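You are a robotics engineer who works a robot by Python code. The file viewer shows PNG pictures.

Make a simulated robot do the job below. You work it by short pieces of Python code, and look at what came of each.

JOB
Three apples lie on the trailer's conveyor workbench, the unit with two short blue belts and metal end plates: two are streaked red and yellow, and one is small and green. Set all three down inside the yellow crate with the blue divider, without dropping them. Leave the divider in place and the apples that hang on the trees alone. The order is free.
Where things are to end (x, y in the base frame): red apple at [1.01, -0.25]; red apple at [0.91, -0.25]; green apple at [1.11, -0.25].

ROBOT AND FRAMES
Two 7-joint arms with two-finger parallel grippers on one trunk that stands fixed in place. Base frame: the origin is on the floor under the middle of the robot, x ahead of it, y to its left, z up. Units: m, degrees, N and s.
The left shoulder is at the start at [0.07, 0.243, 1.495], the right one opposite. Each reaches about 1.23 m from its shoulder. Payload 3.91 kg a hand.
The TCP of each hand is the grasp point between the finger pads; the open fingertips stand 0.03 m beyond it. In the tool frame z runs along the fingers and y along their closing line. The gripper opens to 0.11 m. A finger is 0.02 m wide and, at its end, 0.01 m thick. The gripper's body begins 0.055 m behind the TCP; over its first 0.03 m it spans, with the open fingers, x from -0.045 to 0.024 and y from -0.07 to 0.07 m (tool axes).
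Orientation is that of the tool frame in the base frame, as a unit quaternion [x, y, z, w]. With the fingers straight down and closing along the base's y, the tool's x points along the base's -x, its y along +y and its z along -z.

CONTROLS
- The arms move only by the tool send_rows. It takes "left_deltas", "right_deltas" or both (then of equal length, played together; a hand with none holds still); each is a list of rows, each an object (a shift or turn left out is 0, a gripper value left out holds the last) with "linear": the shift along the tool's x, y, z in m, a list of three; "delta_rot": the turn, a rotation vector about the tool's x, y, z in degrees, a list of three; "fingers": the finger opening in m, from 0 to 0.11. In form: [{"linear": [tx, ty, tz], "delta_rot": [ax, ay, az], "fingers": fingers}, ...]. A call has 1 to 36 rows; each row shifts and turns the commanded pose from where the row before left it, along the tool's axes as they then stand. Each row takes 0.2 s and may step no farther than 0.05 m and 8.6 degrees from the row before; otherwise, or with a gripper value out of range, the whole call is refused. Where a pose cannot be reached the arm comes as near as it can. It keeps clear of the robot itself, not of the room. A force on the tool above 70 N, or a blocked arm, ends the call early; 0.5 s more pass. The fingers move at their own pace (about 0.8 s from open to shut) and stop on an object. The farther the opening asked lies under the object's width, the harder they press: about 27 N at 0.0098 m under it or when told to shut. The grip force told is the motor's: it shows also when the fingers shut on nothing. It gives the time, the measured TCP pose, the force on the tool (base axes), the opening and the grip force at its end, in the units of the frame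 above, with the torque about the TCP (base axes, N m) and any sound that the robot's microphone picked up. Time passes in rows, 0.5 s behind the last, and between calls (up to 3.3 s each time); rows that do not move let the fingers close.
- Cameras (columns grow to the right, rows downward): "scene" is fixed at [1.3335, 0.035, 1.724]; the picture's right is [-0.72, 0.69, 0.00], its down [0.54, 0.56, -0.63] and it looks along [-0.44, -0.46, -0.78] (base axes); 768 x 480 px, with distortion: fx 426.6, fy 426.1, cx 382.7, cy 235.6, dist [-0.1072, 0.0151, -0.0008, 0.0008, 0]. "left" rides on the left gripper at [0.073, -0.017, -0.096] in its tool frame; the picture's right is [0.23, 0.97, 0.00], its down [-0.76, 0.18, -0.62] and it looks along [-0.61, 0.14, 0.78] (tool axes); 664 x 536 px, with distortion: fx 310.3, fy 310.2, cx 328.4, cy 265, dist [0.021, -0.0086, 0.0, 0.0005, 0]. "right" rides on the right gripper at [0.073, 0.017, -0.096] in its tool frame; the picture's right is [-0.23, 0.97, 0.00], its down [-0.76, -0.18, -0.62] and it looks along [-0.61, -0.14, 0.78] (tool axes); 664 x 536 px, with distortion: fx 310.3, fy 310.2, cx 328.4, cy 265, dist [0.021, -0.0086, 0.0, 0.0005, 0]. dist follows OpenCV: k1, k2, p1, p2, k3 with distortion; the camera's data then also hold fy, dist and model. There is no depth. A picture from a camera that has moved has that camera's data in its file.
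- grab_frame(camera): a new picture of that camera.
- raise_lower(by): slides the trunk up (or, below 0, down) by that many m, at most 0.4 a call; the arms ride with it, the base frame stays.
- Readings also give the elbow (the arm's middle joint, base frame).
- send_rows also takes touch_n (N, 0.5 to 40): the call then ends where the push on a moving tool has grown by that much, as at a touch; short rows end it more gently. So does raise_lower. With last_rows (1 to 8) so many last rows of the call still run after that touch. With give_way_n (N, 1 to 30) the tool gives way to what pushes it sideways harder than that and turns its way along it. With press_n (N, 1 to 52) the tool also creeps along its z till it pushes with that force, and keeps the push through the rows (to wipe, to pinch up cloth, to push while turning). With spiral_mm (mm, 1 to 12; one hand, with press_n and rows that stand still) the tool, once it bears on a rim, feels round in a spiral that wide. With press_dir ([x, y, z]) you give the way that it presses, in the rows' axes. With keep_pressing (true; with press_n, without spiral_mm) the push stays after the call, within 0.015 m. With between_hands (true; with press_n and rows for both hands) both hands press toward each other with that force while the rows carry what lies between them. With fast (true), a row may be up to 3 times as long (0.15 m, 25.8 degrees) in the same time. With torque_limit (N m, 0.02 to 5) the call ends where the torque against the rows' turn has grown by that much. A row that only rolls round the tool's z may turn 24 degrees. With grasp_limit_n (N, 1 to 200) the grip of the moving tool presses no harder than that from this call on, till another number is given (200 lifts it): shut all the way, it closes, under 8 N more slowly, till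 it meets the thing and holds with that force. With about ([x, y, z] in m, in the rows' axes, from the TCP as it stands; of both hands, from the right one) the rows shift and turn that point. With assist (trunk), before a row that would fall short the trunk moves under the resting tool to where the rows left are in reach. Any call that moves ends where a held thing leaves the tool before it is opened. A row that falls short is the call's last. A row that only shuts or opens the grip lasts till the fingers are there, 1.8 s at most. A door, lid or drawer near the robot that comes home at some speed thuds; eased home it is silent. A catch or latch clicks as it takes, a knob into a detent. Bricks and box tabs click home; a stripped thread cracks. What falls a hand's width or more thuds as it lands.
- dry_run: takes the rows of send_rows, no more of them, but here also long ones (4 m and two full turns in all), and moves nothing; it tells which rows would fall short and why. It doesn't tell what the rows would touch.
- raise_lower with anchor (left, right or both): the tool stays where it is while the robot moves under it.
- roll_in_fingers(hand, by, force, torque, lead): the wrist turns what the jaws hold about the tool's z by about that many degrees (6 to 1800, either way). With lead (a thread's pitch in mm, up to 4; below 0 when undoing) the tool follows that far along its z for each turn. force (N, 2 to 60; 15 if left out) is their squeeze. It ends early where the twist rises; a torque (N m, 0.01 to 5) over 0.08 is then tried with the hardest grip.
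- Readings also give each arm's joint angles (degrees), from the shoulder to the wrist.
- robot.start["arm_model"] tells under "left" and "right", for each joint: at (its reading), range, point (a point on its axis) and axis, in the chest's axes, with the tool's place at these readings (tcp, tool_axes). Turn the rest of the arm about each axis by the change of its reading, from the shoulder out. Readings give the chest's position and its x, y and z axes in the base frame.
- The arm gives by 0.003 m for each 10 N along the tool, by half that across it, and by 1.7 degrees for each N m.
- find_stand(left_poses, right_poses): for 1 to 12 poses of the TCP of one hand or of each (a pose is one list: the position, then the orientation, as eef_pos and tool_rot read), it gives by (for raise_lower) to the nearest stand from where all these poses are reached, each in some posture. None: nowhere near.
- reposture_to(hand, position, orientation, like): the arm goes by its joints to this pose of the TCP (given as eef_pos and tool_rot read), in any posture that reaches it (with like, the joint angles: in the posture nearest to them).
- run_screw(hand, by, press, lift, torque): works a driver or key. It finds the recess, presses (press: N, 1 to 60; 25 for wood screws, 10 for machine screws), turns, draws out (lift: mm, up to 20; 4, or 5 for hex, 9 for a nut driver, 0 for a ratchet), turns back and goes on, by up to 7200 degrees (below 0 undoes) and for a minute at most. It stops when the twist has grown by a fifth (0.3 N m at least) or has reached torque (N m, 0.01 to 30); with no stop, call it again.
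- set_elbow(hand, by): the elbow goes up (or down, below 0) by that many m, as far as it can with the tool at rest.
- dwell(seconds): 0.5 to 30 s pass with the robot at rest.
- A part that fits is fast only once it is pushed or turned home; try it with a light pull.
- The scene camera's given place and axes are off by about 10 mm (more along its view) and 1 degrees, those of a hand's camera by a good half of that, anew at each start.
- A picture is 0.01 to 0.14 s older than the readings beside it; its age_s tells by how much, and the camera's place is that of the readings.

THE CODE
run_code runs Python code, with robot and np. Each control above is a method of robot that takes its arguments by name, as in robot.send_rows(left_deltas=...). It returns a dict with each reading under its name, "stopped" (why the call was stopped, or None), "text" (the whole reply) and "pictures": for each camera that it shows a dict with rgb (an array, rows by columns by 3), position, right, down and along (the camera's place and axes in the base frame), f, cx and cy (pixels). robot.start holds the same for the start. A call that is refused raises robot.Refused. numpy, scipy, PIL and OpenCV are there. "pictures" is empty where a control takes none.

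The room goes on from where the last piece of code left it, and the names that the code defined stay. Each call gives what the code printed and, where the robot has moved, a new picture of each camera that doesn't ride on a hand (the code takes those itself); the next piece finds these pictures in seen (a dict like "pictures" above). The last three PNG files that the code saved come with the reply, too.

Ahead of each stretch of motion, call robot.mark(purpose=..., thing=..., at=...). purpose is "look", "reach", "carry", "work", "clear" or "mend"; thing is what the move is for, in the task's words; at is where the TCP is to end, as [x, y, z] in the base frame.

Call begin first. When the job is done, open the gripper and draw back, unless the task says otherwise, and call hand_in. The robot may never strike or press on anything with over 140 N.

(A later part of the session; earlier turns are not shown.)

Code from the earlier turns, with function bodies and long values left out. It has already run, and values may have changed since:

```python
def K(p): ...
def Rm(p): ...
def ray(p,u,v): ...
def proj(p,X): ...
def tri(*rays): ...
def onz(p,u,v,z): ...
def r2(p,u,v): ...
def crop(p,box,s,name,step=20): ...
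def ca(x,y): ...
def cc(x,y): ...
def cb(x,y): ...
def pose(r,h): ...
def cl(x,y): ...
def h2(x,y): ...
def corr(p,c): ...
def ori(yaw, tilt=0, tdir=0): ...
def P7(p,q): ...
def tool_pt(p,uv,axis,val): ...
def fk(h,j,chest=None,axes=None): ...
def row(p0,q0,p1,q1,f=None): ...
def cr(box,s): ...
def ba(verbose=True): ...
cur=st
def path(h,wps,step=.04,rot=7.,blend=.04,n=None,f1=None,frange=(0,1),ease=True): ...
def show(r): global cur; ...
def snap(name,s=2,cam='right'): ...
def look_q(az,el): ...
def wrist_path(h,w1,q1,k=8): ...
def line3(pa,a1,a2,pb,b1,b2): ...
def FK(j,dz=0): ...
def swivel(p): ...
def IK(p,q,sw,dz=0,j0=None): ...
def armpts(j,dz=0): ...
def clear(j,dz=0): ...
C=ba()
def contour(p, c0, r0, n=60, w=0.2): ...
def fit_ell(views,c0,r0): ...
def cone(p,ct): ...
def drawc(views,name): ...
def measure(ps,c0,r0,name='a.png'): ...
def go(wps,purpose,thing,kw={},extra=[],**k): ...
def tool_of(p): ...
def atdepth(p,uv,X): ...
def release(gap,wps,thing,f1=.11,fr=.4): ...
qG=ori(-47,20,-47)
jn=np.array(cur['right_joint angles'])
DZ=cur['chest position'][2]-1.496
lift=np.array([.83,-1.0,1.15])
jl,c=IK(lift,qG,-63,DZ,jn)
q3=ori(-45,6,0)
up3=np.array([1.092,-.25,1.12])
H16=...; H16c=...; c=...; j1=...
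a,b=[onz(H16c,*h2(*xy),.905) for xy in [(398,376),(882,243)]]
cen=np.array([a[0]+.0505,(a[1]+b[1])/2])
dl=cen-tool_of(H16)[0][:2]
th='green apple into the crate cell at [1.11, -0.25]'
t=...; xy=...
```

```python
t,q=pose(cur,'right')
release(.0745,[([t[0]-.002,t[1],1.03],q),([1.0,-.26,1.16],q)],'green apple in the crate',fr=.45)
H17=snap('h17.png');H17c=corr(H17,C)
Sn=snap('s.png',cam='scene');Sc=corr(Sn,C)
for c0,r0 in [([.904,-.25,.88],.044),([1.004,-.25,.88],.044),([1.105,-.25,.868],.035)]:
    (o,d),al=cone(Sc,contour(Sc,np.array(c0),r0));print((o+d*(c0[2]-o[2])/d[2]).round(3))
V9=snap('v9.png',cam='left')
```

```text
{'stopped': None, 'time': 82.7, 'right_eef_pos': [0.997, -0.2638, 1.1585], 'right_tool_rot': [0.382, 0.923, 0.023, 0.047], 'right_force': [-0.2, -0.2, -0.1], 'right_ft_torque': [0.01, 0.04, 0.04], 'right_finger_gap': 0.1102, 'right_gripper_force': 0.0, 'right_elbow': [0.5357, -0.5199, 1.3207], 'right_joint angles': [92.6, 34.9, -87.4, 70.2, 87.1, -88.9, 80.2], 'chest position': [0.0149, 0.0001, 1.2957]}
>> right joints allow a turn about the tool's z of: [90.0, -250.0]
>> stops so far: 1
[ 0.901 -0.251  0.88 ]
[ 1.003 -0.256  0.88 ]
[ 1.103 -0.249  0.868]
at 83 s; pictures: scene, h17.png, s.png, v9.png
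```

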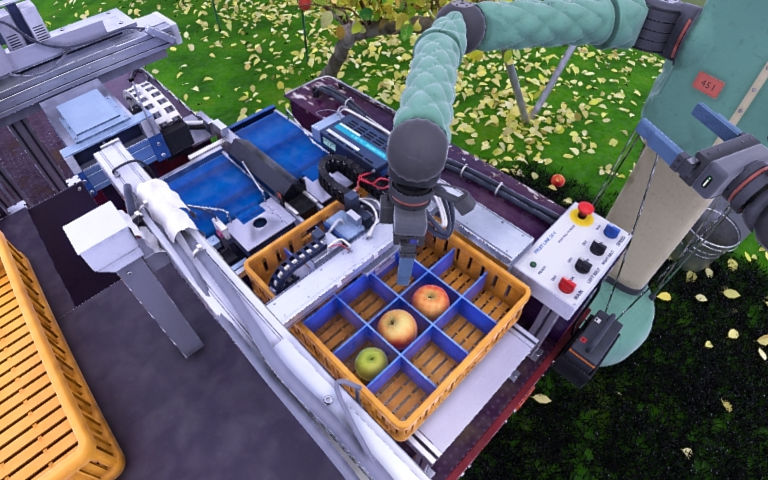

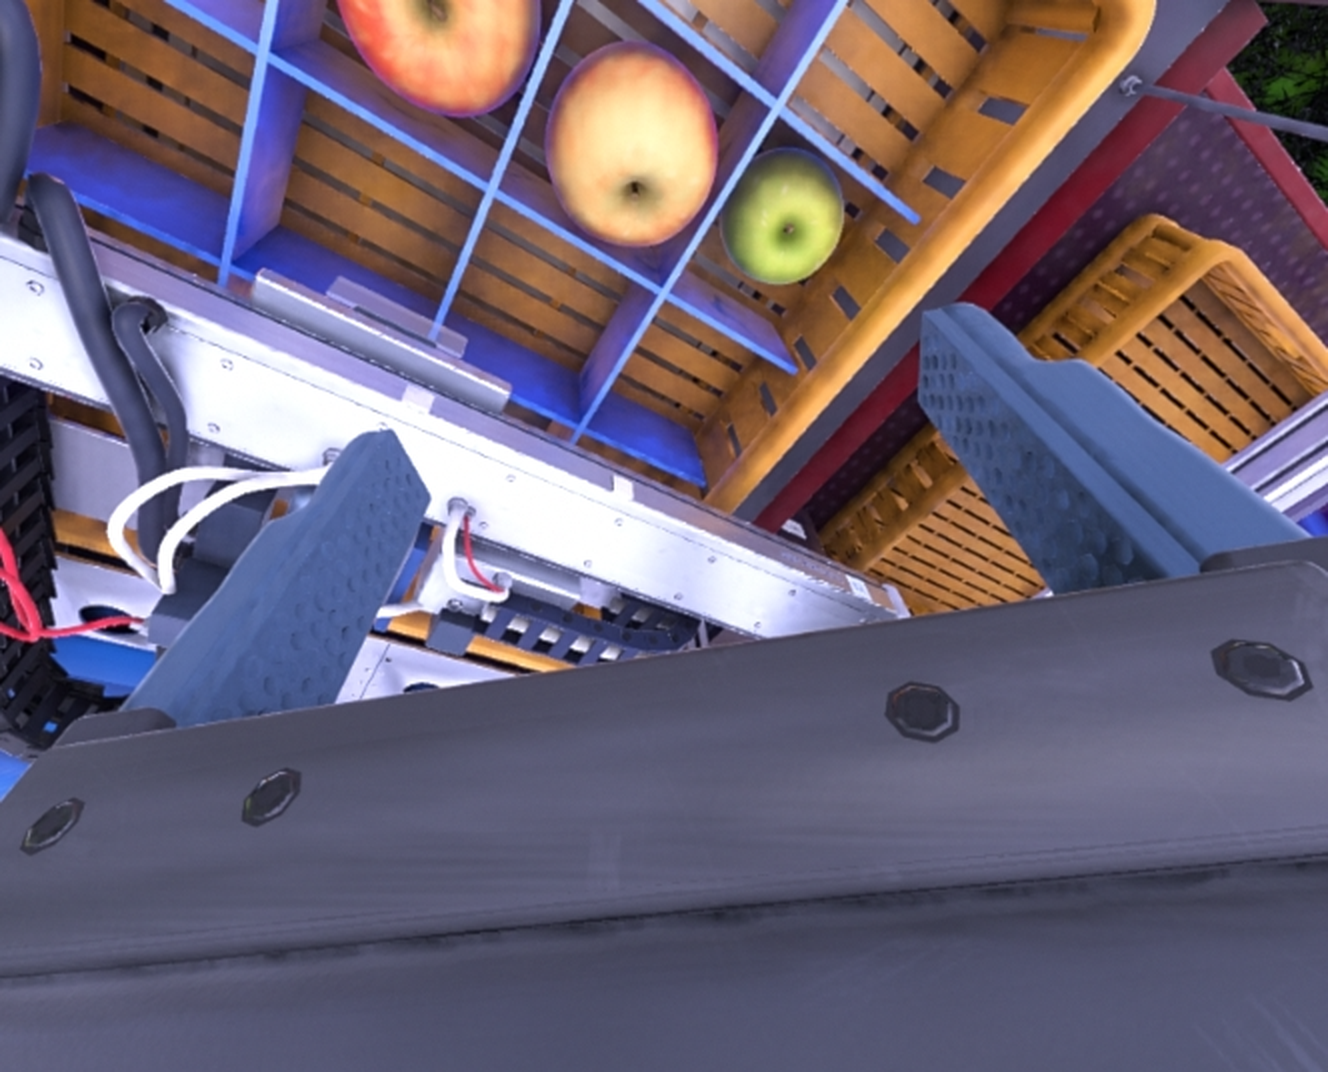

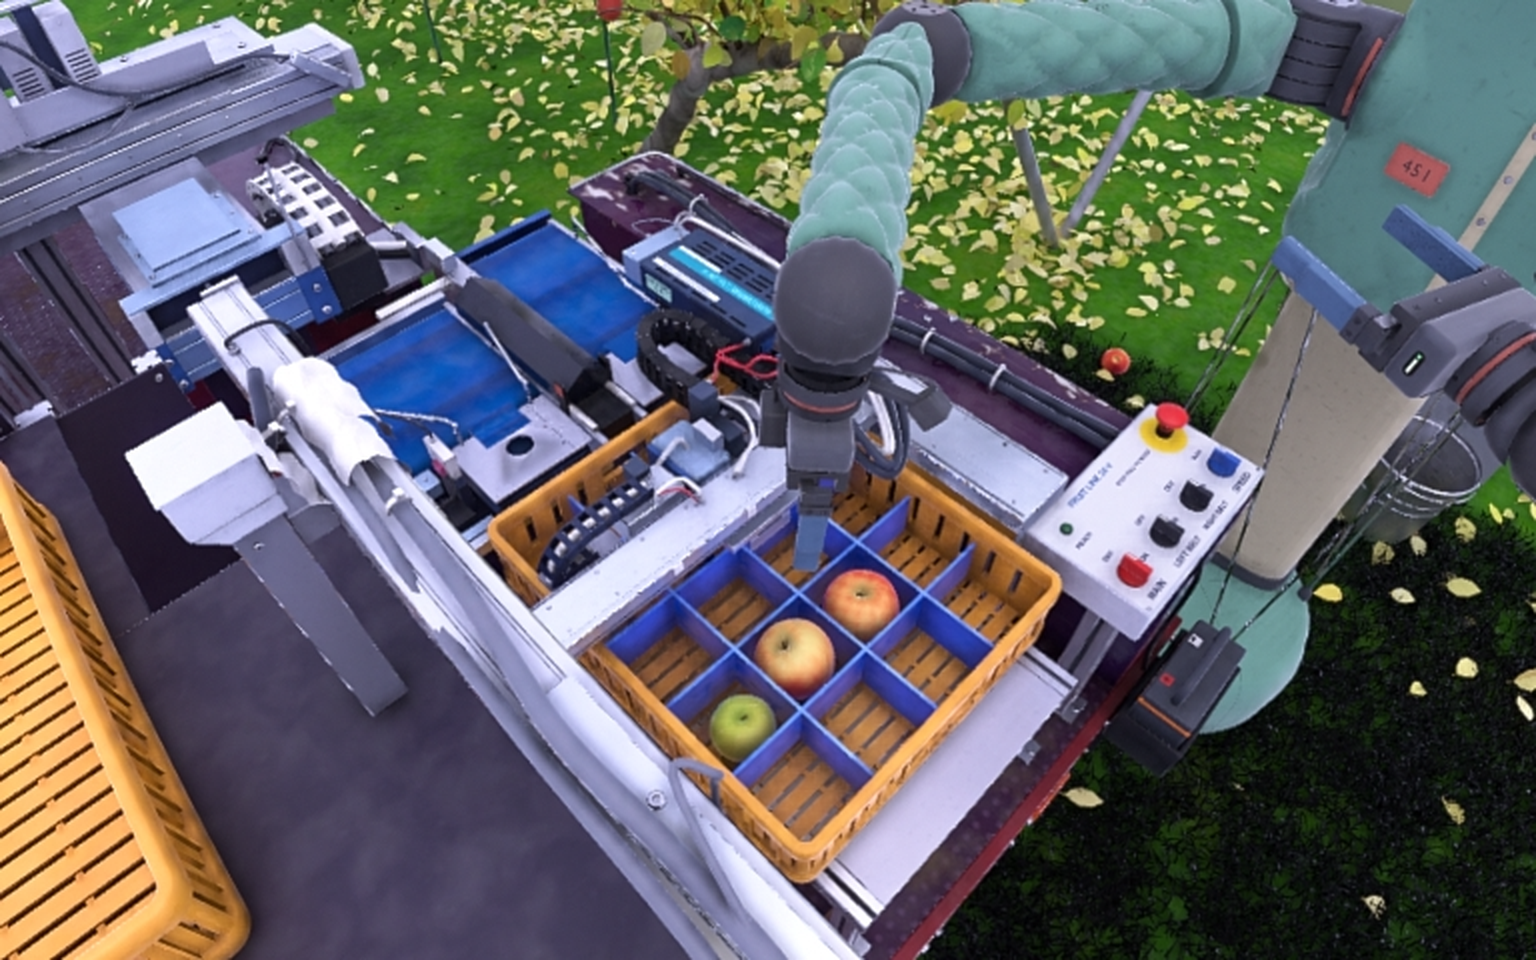

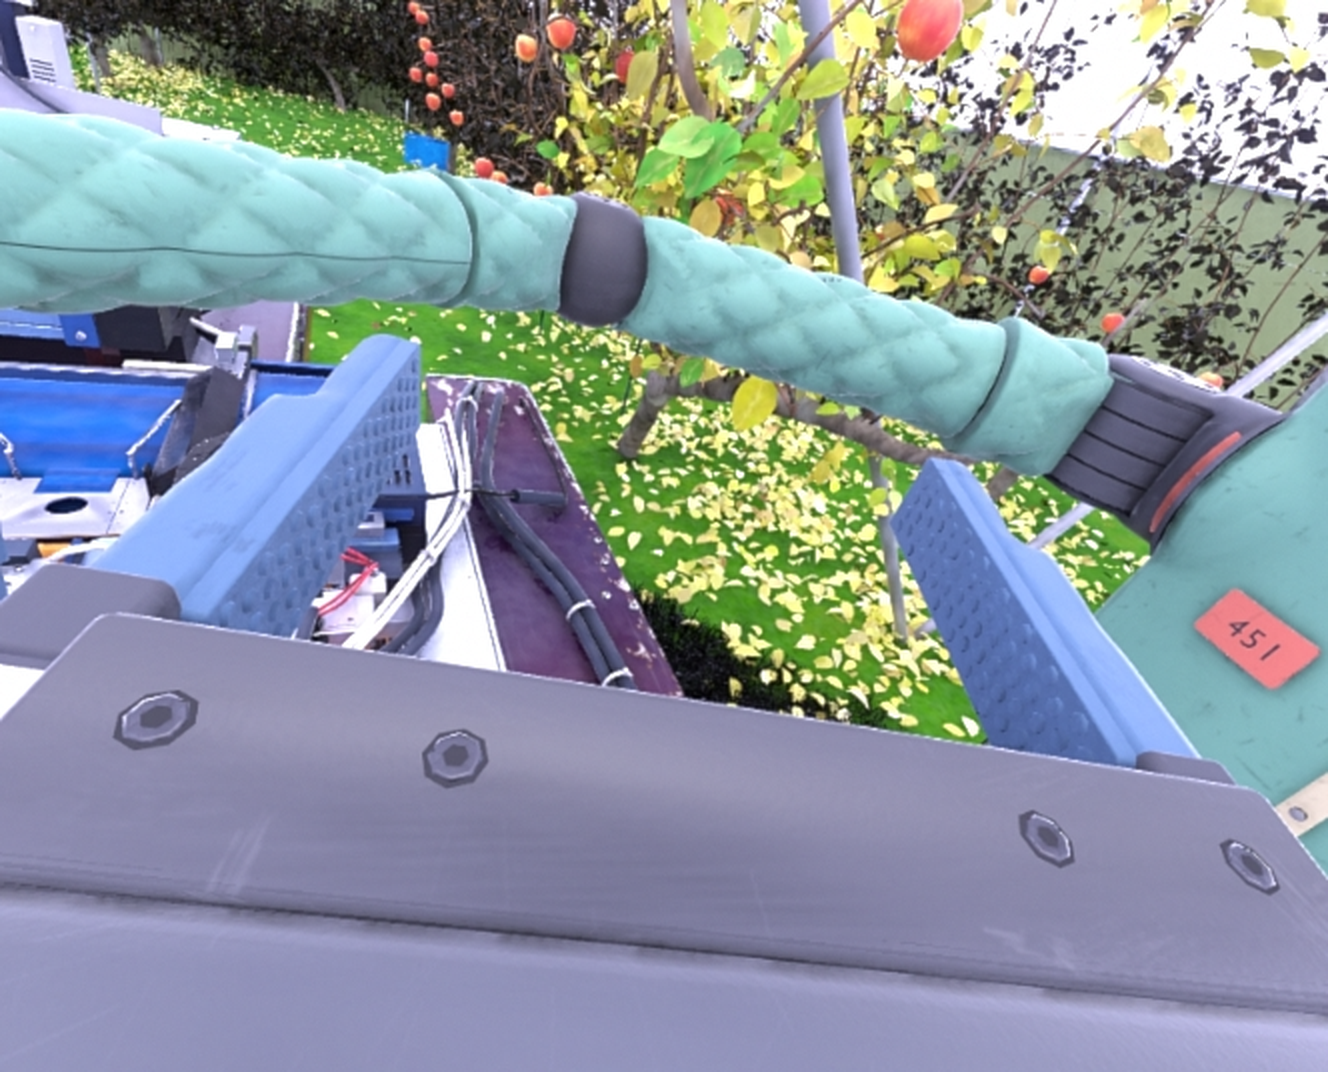

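Request:
hand_in()

```text
Handed in.
```

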